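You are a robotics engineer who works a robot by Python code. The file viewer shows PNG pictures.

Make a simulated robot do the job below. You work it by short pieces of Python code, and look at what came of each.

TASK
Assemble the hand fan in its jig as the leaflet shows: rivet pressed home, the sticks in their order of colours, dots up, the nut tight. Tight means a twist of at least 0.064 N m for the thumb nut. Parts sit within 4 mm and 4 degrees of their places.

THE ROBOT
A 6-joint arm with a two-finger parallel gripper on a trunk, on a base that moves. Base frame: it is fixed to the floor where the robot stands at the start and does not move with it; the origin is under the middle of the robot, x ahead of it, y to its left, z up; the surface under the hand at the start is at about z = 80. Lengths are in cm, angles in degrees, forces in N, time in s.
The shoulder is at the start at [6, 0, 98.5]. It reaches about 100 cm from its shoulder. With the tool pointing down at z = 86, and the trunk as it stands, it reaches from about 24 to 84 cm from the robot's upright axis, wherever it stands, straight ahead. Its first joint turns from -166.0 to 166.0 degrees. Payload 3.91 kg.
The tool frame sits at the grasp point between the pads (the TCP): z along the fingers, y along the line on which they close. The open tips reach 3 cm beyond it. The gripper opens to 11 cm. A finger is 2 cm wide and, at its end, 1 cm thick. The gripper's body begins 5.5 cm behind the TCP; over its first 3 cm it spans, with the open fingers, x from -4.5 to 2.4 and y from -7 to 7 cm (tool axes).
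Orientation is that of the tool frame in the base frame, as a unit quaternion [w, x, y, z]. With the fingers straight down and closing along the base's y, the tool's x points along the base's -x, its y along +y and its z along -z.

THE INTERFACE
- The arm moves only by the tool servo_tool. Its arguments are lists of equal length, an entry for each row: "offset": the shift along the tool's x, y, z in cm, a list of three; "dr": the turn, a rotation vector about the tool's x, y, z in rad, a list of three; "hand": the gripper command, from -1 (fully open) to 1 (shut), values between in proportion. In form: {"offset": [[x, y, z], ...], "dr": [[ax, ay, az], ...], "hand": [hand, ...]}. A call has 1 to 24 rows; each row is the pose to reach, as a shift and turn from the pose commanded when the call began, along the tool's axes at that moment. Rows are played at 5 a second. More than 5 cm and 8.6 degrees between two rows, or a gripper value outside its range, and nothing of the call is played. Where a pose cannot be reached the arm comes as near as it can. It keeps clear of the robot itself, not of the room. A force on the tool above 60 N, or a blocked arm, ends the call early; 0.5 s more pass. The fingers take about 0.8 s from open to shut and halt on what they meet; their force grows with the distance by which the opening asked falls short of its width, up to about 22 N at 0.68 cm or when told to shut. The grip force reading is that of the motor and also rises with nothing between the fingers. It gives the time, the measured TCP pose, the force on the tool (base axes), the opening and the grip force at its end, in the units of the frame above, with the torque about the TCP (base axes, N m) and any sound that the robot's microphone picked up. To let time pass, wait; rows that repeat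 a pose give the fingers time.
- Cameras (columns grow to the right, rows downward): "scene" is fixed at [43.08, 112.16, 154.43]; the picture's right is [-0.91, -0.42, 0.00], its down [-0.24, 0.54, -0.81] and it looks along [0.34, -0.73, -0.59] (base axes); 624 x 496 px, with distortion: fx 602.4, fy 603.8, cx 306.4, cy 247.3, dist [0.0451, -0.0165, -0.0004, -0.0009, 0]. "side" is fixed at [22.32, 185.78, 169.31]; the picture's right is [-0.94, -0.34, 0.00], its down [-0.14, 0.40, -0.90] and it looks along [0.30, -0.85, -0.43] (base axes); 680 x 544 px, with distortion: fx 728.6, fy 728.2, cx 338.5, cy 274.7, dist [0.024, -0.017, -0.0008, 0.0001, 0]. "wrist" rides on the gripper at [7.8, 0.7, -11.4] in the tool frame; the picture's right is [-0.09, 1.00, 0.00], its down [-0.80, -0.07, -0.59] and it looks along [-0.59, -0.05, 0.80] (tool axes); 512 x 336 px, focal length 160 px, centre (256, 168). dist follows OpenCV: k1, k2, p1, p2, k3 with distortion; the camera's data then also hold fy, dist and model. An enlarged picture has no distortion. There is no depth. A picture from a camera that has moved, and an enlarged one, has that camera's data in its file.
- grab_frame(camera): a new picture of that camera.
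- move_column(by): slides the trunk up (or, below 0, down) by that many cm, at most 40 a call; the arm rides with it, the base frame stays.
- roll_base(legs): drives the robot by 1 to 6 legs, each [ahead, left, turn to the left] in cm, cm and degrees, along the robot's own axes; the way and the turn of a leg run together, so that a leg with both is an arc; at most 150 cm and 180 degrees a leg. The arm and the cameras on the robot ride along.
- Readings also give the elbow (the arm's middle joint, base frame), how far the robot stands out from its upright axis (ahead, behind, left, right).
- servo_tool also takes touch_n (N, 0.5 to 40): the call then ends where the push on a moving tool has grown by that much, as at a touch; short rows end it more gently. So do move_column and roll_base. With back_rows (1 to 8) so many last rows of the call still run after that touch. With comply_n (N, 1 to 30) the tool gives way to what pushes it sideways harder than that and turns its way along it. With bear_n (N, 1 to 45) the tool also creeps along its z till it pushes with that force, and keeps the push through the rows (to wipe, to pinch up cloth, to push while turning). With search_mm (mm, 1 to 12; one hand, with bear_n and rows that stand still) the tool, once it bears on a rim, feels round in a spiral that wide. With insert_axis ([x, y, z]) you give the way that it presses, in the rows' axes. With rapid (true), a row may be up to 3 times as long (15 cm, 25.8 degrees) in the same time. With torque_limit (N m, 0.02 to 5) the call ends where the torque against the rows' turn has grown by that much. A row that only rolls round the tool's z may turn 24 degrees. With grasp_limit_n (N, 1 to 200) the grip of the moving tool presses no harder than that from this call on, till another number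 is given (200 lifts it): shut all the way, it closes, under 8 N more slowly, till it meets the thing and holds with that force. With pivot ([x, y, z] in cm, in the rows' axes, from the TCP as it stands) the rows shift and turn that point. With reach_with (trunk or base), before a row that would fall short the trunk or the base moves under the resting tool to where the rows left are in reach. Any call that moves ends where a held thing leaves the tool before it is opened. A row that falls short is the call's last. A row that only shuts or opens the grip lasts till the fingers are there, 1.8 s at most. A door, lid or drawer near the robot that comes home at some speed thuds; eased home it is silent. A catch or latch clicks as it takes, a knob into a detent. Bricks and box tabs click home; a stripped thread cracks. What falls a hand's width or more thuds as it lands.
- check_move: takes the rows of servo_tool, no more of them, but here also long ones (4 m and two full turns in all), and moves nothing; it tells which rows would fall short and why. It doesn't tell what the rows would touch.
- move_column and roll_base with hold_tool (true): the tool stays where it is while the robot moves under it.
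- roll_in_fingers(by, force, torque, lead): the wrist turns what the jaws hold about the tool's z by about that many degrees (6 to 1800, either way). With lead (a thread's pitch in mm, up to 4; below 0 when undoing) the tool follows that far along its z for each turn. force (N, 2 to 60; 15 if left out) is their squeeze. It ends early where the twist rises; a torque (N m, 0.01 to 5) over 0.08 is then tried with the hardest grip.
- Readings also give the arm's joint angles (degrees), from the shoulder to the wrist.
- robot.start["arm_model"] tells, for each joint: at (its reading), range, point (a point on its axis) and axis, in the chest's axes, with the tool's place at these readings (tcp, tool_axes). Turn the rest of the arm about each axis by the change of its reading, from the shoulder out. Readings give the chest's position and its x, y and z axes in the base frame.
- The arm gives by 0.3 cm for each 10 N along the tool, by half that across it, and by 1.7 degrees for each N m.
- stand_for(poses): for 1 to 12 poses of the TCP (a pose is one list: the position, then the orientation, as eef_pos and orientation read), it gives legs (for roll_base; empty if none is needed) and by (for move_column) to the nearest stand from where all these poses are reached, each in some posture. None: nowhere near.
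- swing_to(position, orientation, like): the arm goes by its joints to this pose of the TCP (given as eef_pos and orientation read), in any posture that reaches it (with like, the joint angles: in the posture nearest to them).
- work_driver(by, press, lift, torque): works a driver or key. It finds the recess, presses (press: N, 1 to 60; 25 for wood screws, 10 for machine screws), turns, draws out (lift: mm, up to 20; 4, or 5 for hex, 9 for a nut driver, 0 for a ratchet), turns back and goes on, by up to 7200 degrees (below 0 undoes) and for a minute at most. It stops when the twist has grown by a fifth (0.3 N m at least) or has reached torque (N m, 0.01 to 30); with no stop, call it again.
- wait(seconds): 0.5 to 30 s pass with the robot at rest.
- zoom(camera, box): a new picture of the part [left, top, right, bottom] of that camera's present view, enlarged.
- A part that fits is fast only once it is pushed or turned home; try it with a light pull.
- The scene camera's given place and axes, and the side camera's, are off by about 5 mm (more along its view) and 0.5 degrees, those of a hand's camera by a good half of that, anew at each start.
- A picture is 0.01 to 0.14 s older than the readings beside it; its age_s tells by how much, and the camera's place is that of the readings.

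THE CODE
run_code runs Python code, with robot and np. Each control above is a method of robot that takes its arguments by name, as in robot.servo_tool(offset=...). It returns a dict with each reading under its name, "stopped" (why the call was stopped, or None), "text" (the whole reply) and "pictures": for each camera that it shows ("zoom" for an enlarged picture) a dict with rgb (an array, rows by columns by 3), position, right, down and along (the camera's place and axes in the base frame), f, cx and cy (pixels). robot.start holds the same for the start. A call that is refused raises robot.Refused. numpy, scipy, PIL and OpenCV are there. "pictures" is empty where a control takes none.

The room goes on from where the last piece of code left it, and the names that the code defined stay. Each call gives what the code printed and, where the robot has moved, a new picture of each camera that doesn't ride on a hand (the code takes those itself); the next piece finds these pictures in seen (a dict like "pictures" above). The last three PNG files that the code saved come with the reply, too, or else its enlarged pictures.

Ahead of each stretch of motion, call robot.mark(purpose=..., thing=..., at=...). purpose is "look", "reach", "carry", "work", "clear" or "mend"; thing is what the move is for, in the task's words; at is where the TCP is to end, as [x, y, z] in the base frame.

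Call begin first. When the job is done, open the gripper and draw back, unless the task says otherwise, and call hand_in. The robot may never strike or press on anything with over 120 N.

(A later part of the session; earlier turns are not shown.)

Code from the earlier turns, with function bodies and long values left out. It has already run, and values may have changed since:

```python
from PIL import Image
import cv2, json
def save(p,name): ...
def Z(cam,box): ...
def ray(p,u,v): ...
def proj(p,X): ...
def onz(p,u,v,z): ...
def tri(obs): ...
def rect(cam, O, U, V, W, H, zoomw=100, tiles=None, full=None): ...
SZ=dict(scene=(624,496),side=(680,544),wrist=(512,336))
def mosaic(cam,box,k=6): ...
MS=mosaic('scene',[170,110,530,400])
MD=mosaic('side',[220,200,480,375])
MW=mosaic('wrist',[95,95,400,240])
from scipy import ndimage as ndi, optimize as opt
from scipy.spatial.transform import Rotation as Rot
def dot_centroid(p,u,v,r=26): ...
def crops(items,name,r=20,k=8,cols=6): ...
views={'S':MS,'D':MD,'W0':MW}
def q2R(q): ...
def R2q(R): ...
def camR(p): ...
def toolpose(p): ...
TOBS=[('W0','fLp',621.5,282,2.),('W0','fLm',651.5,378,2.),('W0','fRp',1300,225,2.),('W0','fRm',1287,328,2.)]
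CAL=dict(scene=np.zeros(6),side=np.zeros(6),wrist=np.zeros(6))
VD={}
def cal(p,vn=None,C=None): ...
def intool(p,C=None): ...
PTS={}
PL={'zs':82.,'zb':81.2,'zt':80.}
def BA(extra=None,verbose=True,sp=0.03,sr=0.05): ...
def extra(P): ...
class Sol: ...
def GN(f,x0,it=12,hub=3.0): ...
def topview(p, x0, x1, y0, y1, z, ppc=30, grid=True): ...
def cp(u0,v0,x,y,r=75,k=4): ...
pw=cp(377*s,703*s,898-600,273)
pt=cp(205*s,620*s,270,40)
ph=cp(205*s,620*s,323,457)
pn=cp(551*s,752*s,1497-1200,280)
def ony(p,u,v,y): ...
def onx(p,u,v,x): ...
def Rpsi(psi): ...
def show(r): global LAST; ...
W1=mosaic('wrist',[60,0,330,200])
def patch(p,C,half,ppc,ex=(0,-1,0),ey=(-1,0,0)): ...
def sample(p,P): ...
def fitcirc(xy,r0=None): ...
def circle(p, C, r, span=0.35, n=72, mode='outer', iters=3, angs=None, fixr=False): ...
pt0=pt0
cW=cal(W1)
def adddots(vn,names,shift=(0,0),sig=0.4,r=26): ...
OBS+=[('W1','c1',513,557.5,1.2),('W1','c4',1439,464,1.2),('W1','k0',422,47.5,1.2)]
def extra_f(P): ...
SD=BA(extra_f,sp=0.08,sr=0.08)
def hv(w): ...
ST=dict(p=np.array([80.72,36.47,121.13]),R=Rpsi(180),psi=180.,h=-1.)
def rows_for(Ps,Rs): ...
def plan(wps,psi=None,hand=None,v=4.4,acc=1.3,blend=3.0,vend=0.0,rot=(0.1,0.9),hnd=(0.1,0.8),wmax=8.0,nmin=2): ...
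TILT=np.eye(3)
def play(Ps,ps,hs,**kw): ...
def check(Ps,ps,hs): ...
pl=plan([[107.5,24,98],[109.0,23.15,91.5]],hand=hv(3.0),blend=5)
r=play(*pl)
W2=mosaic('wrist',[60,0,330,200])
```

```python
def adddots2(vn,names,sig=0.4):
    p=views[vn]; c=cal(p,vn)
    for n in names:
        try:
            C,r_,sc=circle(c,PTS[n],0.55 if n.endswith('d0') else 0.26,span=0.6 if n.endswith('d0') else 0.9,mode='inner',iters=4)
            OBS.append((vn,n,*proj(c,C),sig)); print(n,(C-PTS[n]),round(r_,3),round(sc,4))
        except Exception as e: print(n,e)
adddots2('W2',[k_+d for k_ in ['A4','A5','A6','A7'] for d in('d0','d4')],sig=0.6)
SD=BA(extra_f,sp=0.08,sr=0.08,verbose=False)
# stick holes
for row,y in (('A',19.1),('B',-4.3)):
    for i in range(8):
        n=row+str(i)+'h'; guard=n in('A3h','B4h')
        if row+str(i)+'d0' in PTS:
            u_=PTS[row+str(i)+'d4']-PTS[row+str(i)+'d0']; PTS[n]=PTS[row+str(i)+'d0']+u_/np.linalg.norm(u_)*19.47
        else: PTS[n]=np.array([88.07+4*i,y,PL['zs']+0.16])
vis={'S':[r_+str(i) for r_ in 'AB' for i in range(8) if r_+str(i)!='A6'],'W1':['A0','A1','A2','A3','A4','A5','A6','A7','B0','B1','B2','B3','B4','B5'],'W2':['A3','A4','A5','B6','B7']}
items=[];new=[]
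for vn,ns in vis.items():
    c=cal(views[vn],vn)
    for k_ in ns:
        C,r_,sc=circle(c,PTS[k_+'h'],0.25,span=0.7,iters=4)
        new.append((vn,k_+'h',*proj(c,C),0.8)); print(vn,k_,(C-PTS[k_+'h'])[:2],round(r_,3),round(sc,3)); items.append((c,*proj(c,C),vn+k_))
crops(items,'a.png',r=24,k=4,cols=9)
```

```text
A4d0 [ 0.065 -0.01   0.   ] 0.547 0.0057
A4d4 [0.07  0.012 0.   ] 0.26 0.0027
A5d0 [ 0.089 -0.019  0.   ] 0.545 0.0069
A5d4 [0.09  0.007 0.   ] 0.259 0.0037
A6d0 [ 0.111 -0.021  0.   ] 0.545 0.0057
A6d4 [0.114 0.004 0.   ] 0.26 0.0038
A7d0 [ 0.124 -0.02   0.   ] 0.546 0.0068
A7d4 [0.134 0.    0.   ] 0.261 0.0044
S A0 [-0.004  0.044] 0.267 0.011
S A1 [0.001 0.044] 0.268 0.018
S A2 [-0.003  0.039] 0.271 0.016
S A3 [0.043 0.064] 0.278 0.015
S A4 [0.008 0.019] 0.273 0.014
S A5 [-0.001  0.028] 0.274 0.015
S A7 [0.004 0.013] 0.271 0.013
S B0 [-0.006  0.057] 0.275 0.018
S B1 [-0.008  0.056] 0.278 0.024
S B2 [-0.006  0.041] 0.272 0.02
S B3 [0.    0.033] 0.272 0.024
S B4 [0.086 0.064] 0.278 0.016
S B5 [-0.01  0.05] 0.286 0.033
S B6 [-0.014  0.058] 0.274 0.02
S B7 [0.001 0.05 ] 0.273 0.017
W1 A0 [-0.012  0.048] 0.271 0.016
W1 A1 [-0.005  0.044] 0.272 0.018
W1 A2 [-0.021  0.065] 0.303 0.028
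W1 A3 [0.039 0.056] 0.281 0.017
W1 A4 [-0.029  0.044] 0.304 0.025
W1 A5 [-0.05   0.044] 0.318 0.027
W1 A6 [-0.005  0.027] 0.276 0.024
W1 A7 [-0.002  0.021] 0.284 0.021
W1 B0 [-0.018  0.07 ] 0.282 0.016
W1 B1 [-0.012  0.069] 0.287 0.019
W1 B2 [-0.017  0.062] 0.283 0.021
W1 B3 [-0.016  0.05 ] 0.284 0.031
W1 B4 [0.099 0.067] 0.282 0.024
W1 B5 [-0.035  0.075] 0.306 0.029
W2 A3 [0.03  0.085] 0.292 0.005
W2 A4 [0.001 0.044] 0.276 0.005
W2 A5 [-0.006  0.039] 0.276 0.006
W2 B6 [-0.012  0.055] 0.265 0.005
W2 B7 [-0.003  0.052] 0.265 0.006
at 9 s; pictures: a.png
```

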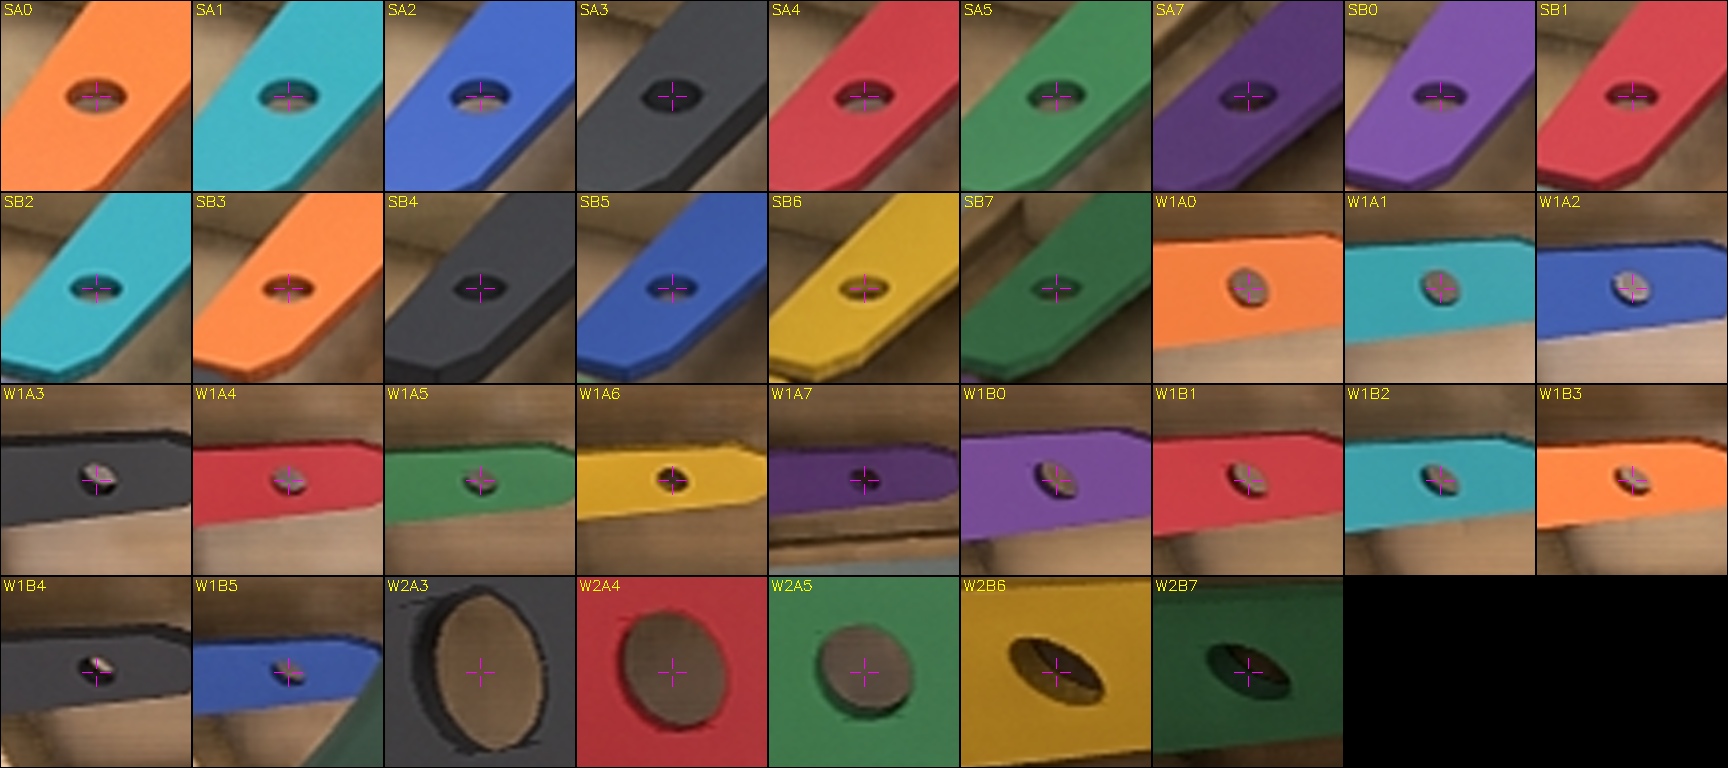

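```python
OBS+=new
c2_=cal(W2,'W2'); c1w=cal(W1,'W1'); cS=cal(MS); cD=cal(MD)
Cw,rw,sc=circle(c2_,onz(c2_,1149,360,81.22),0.7,span=0.25); print('washer',Cw,rw,sc)
Cr,rr_,sc=circle(c2_,onz(c2_,1181,719,80.8),1.1,span=0.15,angs=np.r_[30:330:5]); print('ring',Cr,rr_,sc)
OBS+=[('W2','washer',*proj(c2_,Cw),0.6),('S','washer',*pw,0.6),('D','washer',242,495.5,0.6),('W1','washer',991,909,0.8)]
OBS+=[('W2','rtip',1181,806,1.5),('S','rtip',*pt,0.8),('D','rtip',98.2,393.3,0.8),('W2','rhead',1181,722,1.5),('S','rhead',*ph,1.0),('W1','rhead',1013,996,1.5)]
OBS+=[('S','nut',*pn,1.),('D','nut',383.5,520,1.),('W1','nut',967.5,800,1.5)]
SD=BA(extra_f,sp=0.08,sr=0.1)
for n in ['hole','washer','nut','rtip','rhead','A3h','B4h','A4h','A0h','B0h']: print(n,PTS[n],SD[n])
crops([(W2,1181,806,'tip'),(W2,1181,722,'head'),(W2,*proj(c2_,Cw),'w'),(W2,1067,834,'fL'),(W2,1260,816,'fR'),(W1,967.5,800,'nut')],'a.png',r=55,k=5,cols=3)
def truetool(vn):
    pt_,Rt=toolpose(views[vn]); d=VD.get(vn,np.zeros(6)); return pt_+d[:3],Rot.from_rotvec(d[3:]).as_matrix()@Rt
pt_,Rt=truetool('W2'); print(pt_,np.degrees(Rot.from_matrix(Rt@ST['R'].T).as_rotvec()))
```

```text
washer [102.099  23.189  81.22 ] 0.74826494077632 0.004710730005176696
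ring [109.09   23.209  80.8  ] 1.0874862482468244 0.006994398889791964
cost 17.61532944820216 455
scene [ 0.213  0.579 -0.073] [-0.406 -0.264 -0.212] sd [0.169 0.147 0.155] [0.04  0.078 0.066]
side [-0.145 -0.135 -0.193] [-0.187  0.181  0.067] sd [0.272 0.258 0.186] [0.037 0.083 0.054]
wrist [-0.05   0.059  0.148] [-0.105 -0.022  0.01 ] sd [0.09  0.048 0.127] [0.09  0.091 0.1  ]
{'zs': np.float64(81.5564408739899), 'zb': np.float64(81.35016396321609), 'zt': np.float64(80.03858077545505)} [0.153 0.152 0.154]
S rms 0.25 worst c4b [-0.703 -0.831] 
D rms 0.35 worst c4b [0.433 1.315] 
W0 rms 0.77 worst k2 [-0.45   1.741] (array([ 0.009, -0.028,  0.075]), array([-0.038, -0.014, -0.016]))
W1 rms 0.4 worst c4 [-0.819 -1.558] (array([ 0.013,  0.04 , -0.022]), array([ 0.034, -0.025,  0.013]))
W2 rms 0.14 worst rtip [0.058 0.421] (array([-0.023, -0.02 , -0.048]), array([-0.002,  0.027,  0.   ]))
hole [57.311 26.218 81.348] [0.104 0.083 0.152]
washer [102.092  23.193  81.312] [0.117 0.076 0.152]
nut [95.003 23.3   81.276] [0.127 0.122 0.171]
rtip [109.106  23.209  85.39 ] [0.125 0.084 0.153]
rhead [109.058  23.216  80.946] [0.127 0.087 0.162]
A3h [100.099  19.187  81.73 ] [0.117 0.077 0.155]
B4h [104.157  -4.222  81.72 ] [0.157 0.167 0.187]
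A4h [104.104  19.191  81.557] [0.12  0.079 0.153]
A0h [88.11  19.159 81.556] [0.112 0.078 0.154]
B0h [88.146 -4.234 81.557] [0.127 0.105 0.154]
[108.915  23.036  91.452] [-0.258 -0.166 -0.02 ]
at 9 s; pictures: a.png
```

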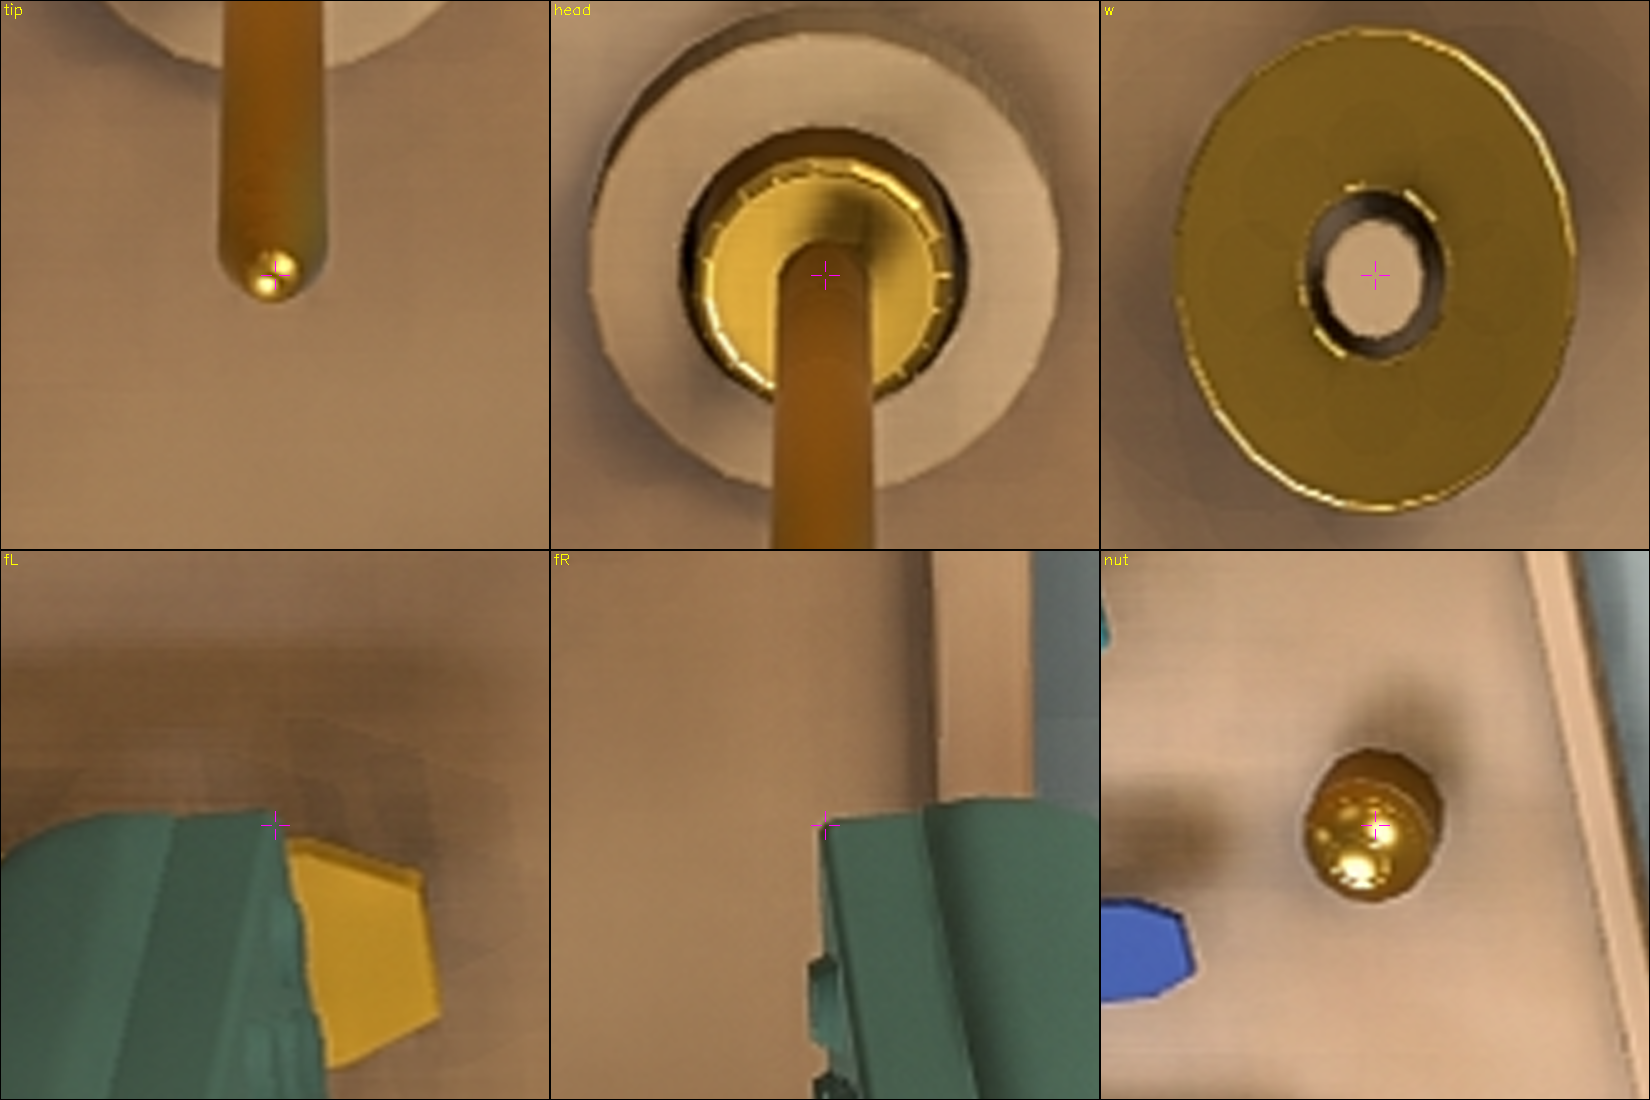

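```python
w0=intool(MW); w2=intool(W2)
for nm,uv0,uv2,sg in (('L',(621.5,282),(1066.5,831),1),('R',(1300,225),(1259,815),-1)):
    w2s=dict(w2); w2s['position']=w2['position']-np.array([0,sg*4.01,0])
    print(nm,tri([(w0,*uv0),(w2s,*uv2)]))
print(onz(w2,1066.5,831,2.9),onz(w2,1259,815,2.9))
sz=Z('scene',[150,130,254,233]); sz['cam']='scene'; save(sz,'a.png')
```

```text
L (array([ 0.772, -5.661,  3.348]), [np.float64(0.019414146361390452), np.float64(0.01941414636139149)])
R (array([0.927, 5.551, 3.096]), [np.float64(0.0005442486117965403), np.float64(0.0005442486117964938)])
[ 1.007 -1.576  2.9  ] [1.02  1.531 2.9  ]
at 9 s; pictures: a.png
```

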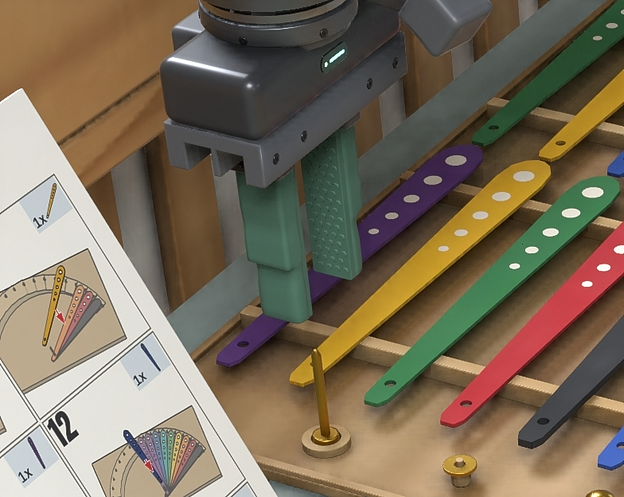

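```python
def overlay(p,P3,name,k=2,segs=None):
    im=cv2.resize(np.ascontiguousarray(p['rgb']),None,fx=k,fy=k,interpolation=cv2.INTER_CUBIC)
    for q in proj(p,np.array(P3)):
        q=(q+0.5)*k-0.5; cv2.drawMarker(im,(int(round(q[0])),int(round(q[1]))),(255,0,255),cv2.MARKER_CROSS,7,1)
    Image.fromarray(im).save(name)
def Z6(cam,X,k=6):
    full=dict(robot.start['pictures'][cam],cam=cam) if cam!='wrist' else None
    u,v=proj(cal(full),X); w,h=SZ[cam]; zw,zh=w/k,h/k
    x0=np.clip(u-zw/2,0,w-zw); y0=np.clip(v-zh/2,0,h-zh)
    z=Z(cam,[x0,y0,x0+zw,y0+zh]); z['cam']=cam; z['cx']-=0.5; z['cy']-=0.5; return z
z=cal(Z6('scene',[109,23.2,87.5]))
overlay(z,[pt_+Rt@np.array([x,y,3]) for x in(-1,1) for y in(-1.55,1.55,2.5)]+[PTS['rtip']],'a.png')
ST['p'],ST['R']=pt_.copy(),Rt.copy()
robot.mark(purpose='reach',thing='rivet',at=[109.09,23.21,85.65])
Ps,ps,hs=plan([[109.09,23.21,89.5],[109.09,23.21,85.65]],hand=hv(1.6),blend=1,acc=0.8)
r=play(np.vstack([Ps,Ps[-1:],Ps[-1:]]),np.r_[ps,ps[-1],ps[-1]],np.r_[hs,hs[-1],1.0])
z=cal(Z6('scene',[109,23.2,83.5])); overlay(z,[PTS['rhead']]+[ST['p']+ST['R']@np.array([x,y,3]) for x in(-1,1) for y in(1.2,)],'b.png')
```

```text
{'stopped': None, 'time_s': 10.8, 'eef_pos': [109.18, 23.28, 85.74], 'orientation': [0.001, 0.0, 1.0, 0.001], 'force': [-0.5, -0.5, 0.2], 'ft_torque': [-0.01, -0.01, -0.01], 'opening': 0.34, 'grip_force': 22.3} trunk [-54.0, 0.0]
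  >> ['mean force: [0.09, -0.11, 0.16]', "joints allow a turn about the tool's z of: [150.0, -190.0]"]
   read-cmd [0.09 0.07 0.09] [ 0.115 -0.115  0.   ]
at 11 s; pictures: scene, side, a.png, b.png
```

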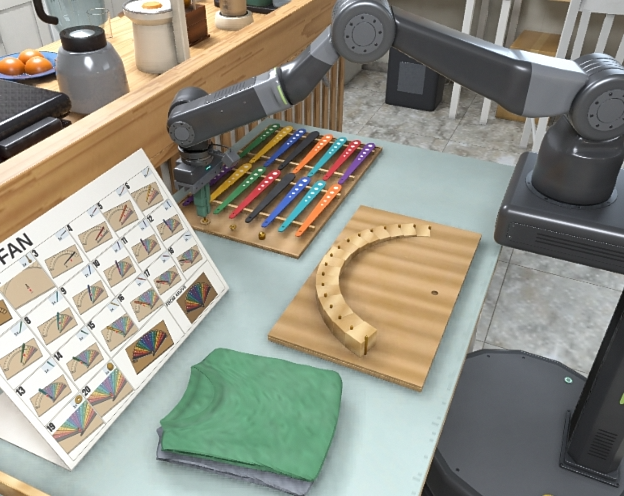

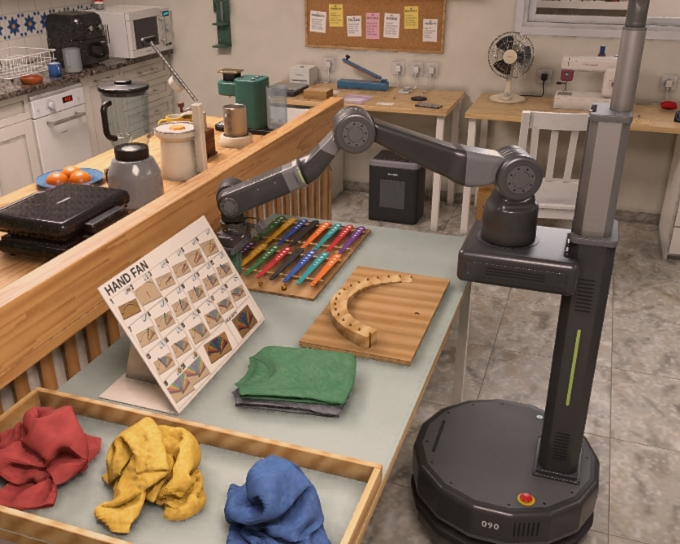

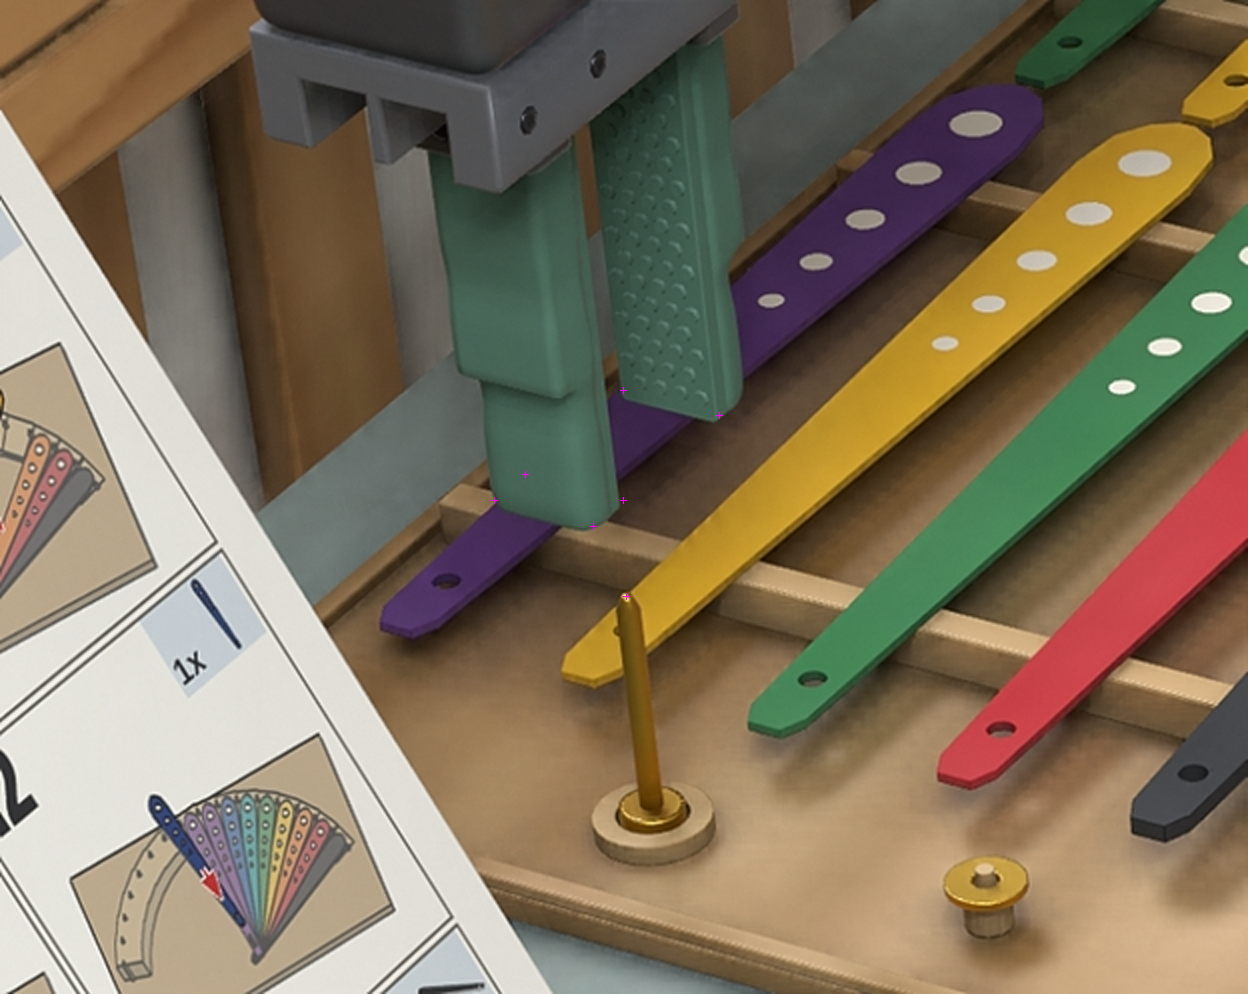

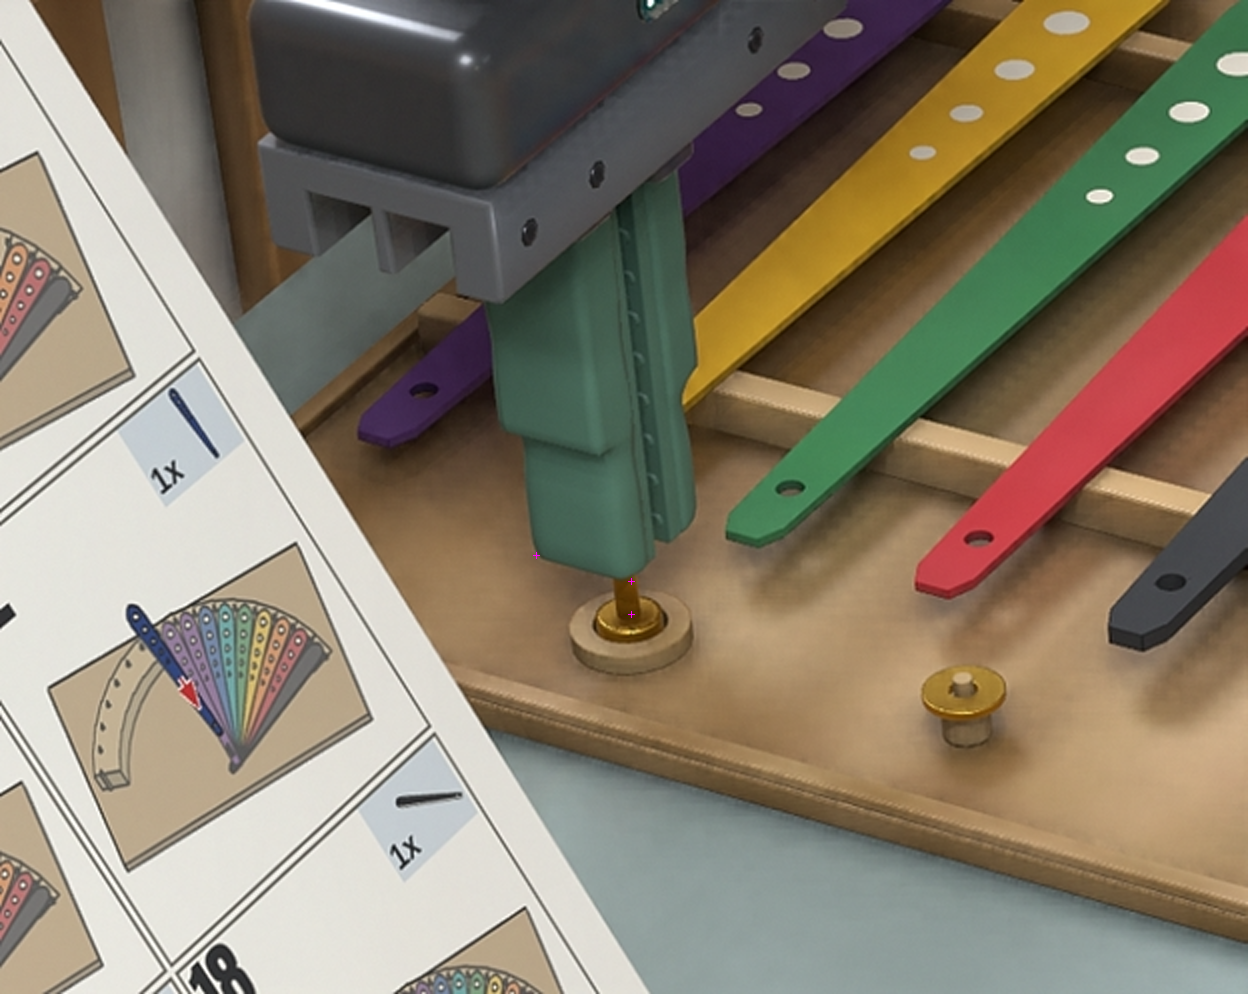

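```python
W3=mosaic('wrist',[60,0,330,200]); views['W3']=W3; save(W3,'a.png')
robot.mark(purpose='carry',thing='rivet',at=[57.31,26.22,85.6])
pl=plan([[109.09,23.21,93.5],[57.31,26.22,93.5],[57.31,26.22,87.3]],blend=[(5.5,8),(8,4.5)],acc=1.0)
print(len(pl[0])); r=play(*pl)
W4=mosaic('wrist',[100,0,420,200]); views['W4']=W4; save(W4,'b.png')
S4=Z6('scene',[57.3,26.2,83]); overlay(cal(S4),[PTS['hole']],'c.png')
```

```text
19
{'stopped': None, 'time_s': 15.5, 'eef_pos': [57.25, 26.23, 87.68], 'orientation': [-0.002, 0.0, 1.0, 0.0], 'force': [0.2, -0.1, 0.0], 'ft_torque': [0.01, -0.03, 0.03], 'opening': 0.34, 'grip_force': 22.2} trunk [-54.0, 0.0]
  >> ["joints allow a turn about the tool's z of: [110.0, -240.0]"]
   read-cmd [-0.06  0.01  0.38] [0.    0.229 0.   ]
at 16 s; pictures: scene, side, a.png, b.png, c.png
```

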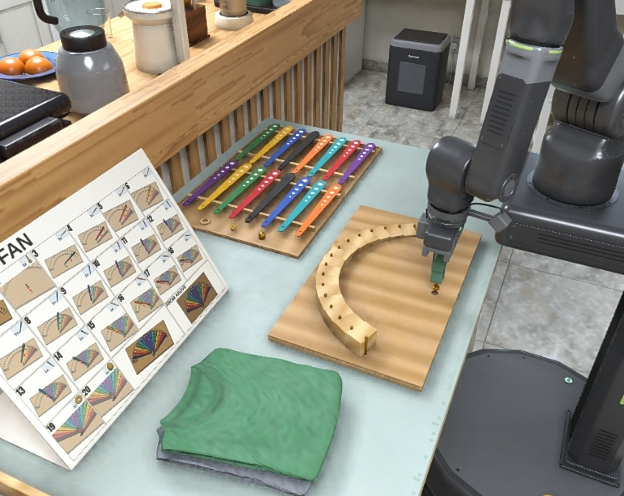

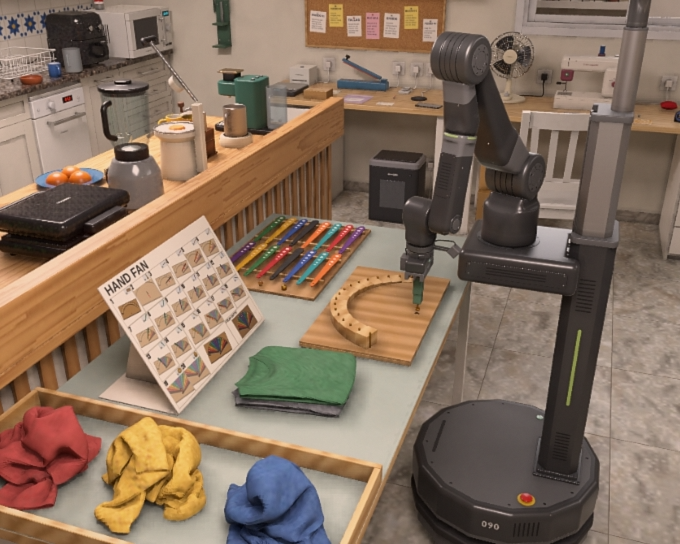

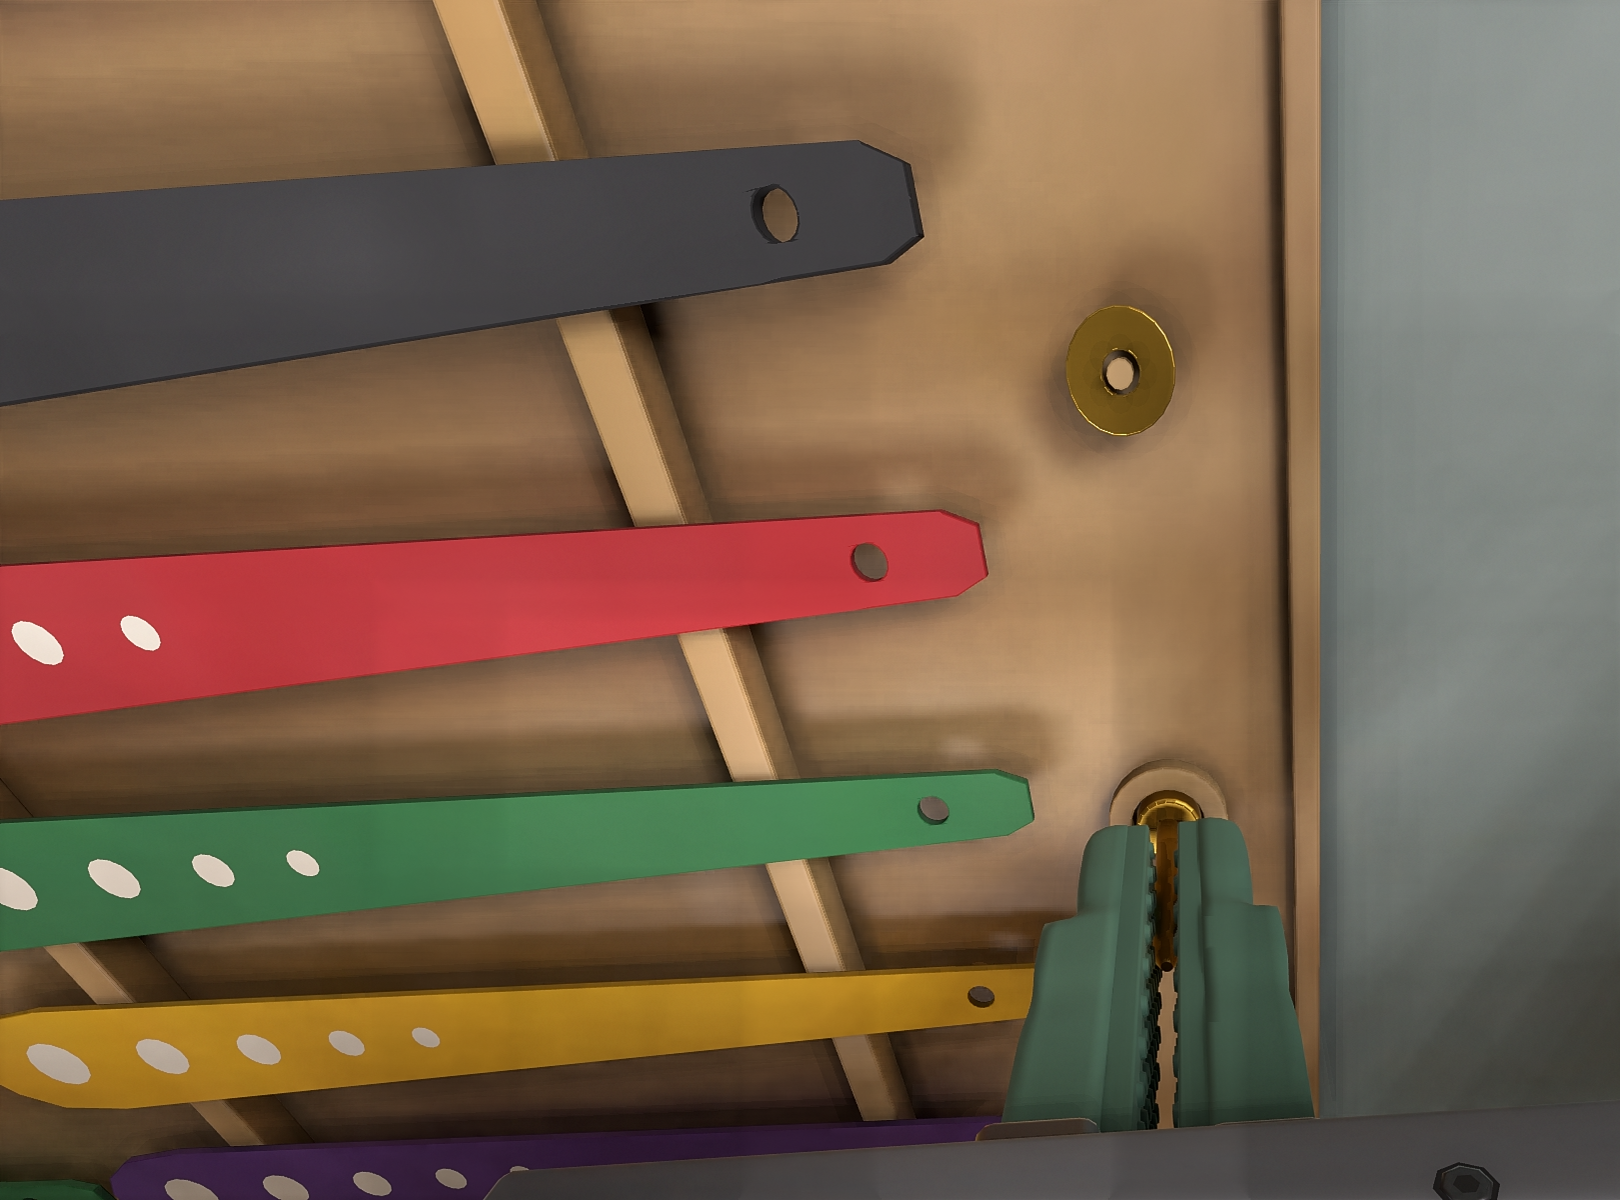

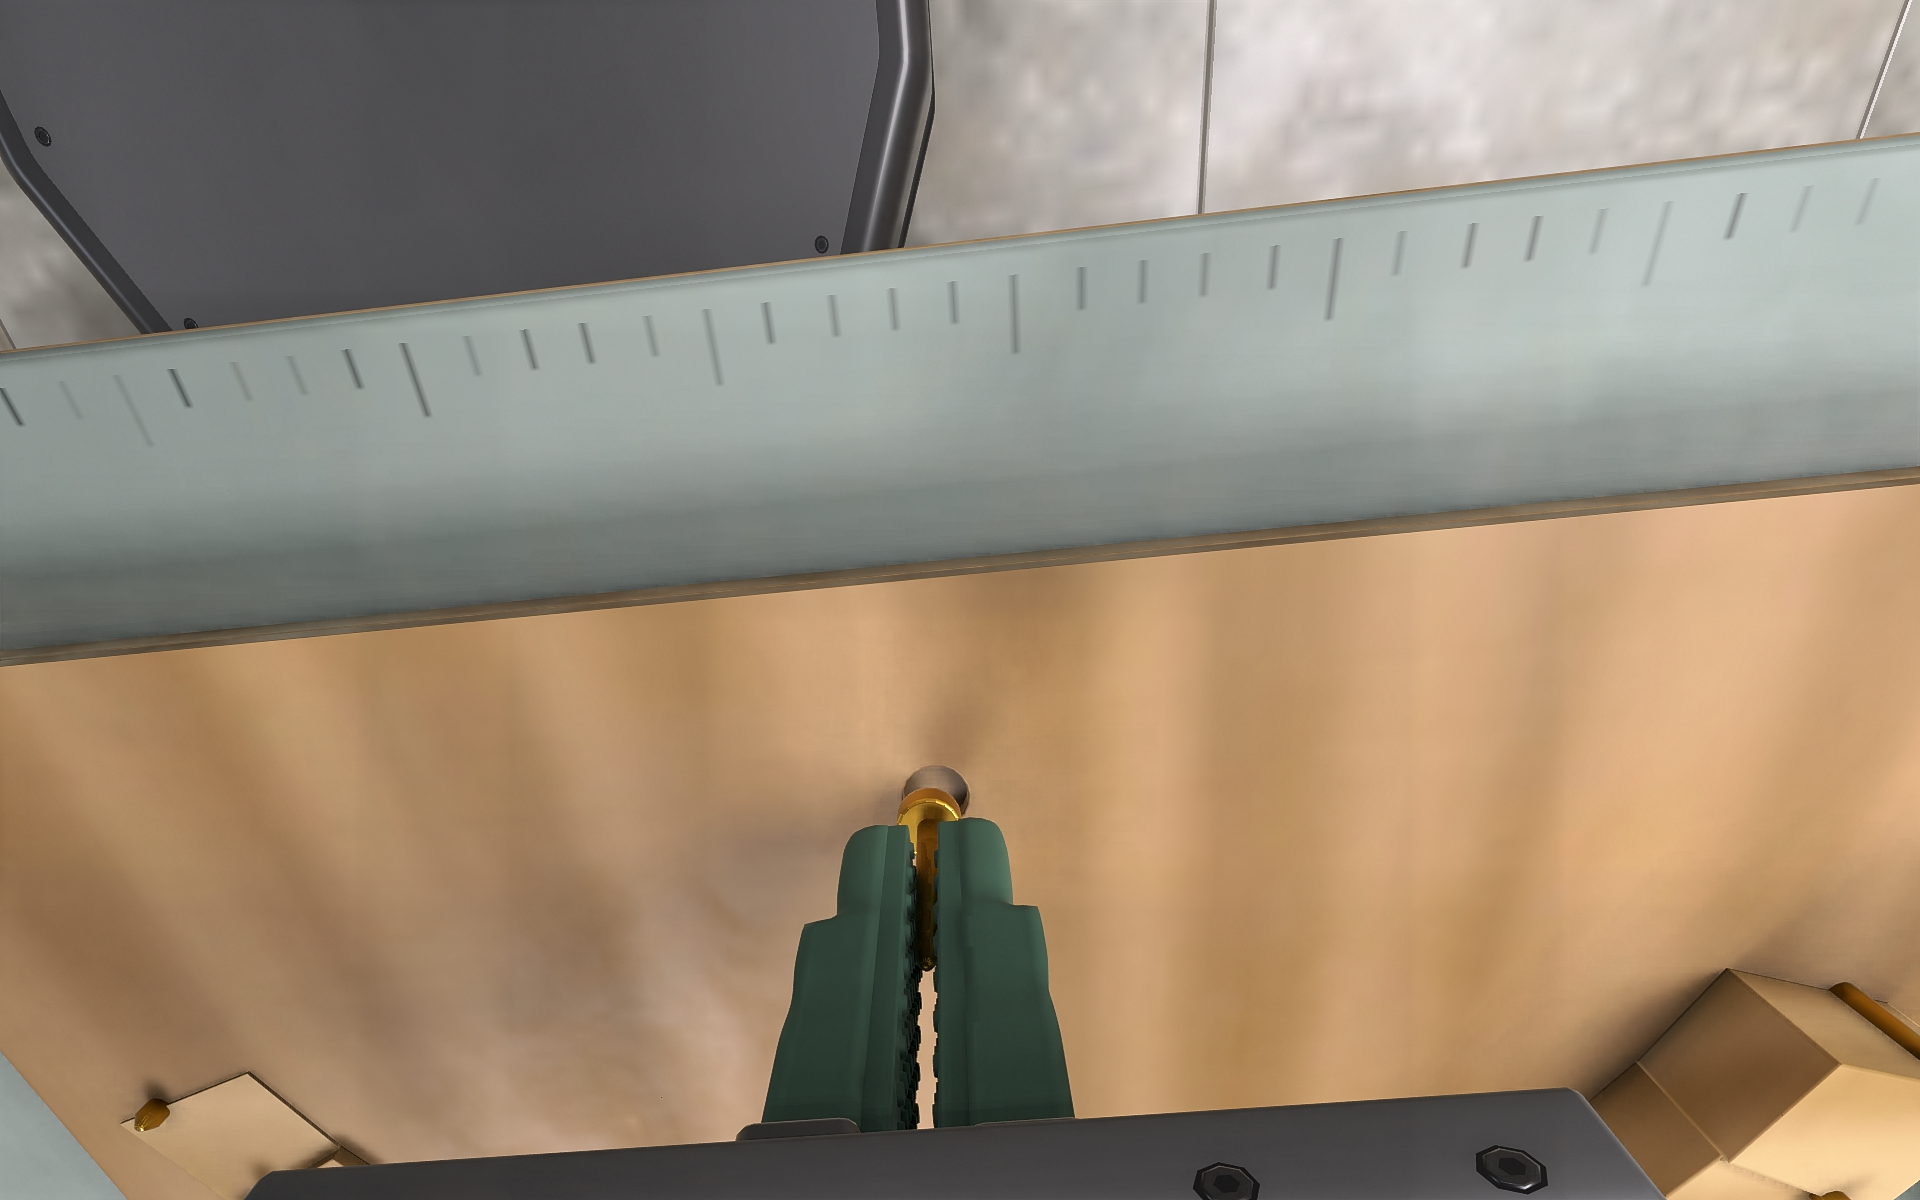

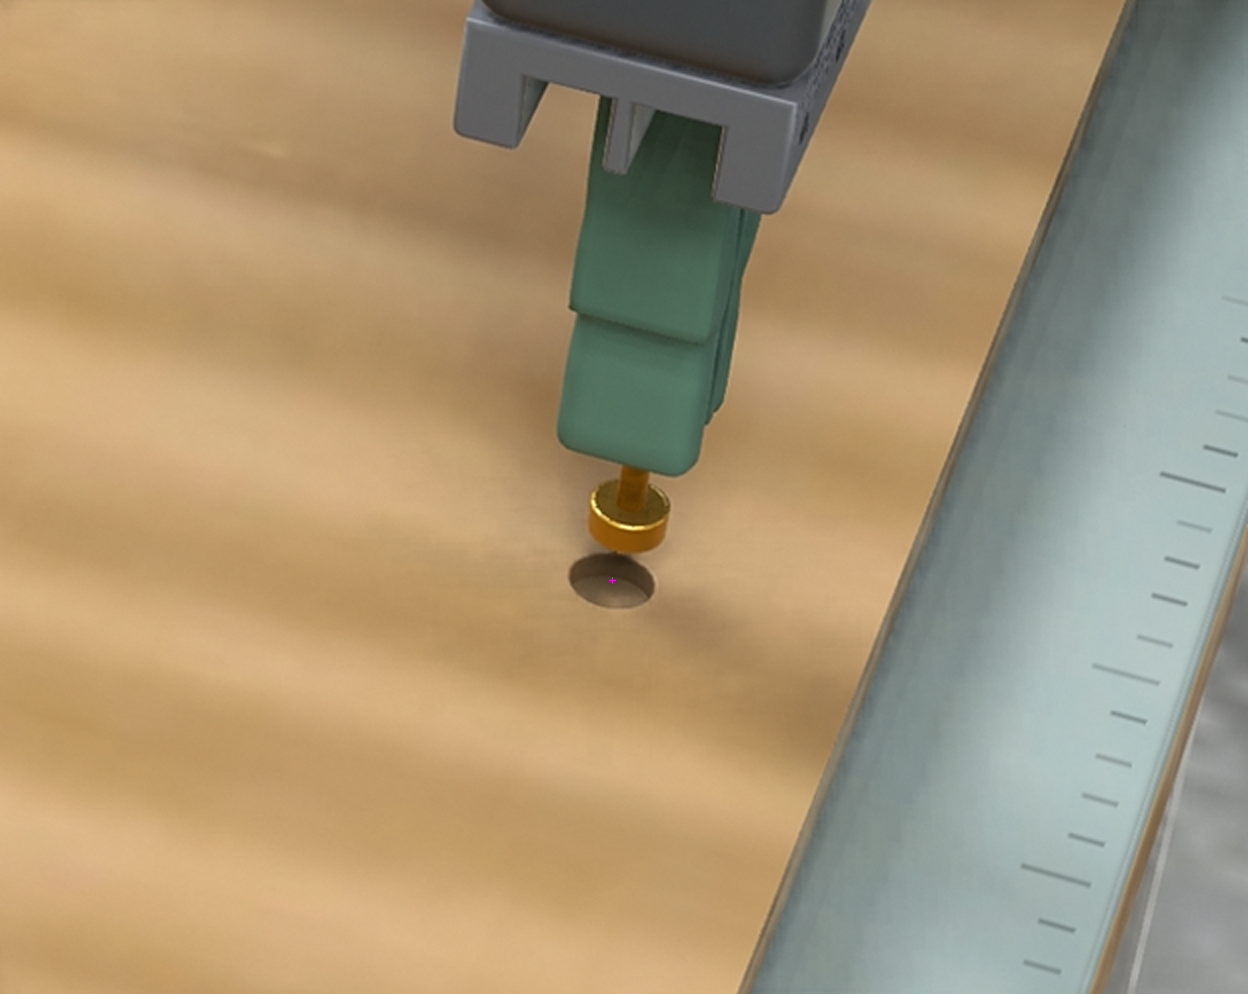

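```python
# W3 into the map
c3_=cal(W3,'W3')
adddots2('W3',['A4d4','A5d4','A6d4','A6d0'],sig=0.6)
for n in ['A3h','A4h','A5h','A6h']:
    C,r_,sc=circle(c3_,PTS[n],0.27,span=0.8,iters=4); OBS.append(('W3',n,*proj(c3_,C),0.8)); print(n,C-PTS[n],r_,sc)
C,r_,sc=circle(c3_,PTS['washer'],0.75,span=0.3); OBS.append(('W3','washer',*proj(c3_,C),0.6)); print(C-PTS['washer'],r_,sc)
c4_=cal(W4,'W4')
C,r_,sc=circle(c4_,PTS['hole'],0.65,span=0.35,angs=np.r_[85:265:4]); print('hole',C-PTS['hole'],r_,sc); hole_uv=proj(c4_,C)
Cs,rs,sc=circle(cal(S4),PTS['hole'],0.65,span=0.3); print('hole S',Cs-PTS['hole'],rs,sc)
crops([(W4,*hole_uv,'hole'),(W4,248,1072.5,'k0'),(W4,1841,1064,'k1'),(W4,1727,968,'k1b'),(S4,314.5,251,'head'),(W4,927,965,'tip')],'a.png',r=45,k=6,cols=3)
```

```text
A4d4 [-0.162 -0.061  0.   ] 0.258 0.0027
A5d4 [-0.175 -0.063  0.   ] 0.257 0.0033
A6d4 [-0.188 -0.062  0.   ] 0.257 0.0028
A6d0 [-0.198 -0.025  0.   ] 0.54 0.0068
A3h [-0.14 -0.1   0.  ] 0.29164882651159946 0.0039861454265793005
A4h [-0.147 -0.098  0.   ] 0.2759681189760609 0.005932784855353048
A5h [-0.162 -0.102  0.   ] 0.2757625074606798 0.005215820301181845
A6h [-0.181 -0.101  0.   ] 0.265201041184466 0.0033907914965272956
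[-0.143 -0.111  0.   ] 0.7420606467423001 0.006875092917682304
hole [-0.041 -0.063  0.   ] 0.657641666931551 0.0072127097894967565
hole S [0.004 0.027 0.   ] 0.6481633698590442 0.00768266908503574
at 16 s; pictures: a.png
```

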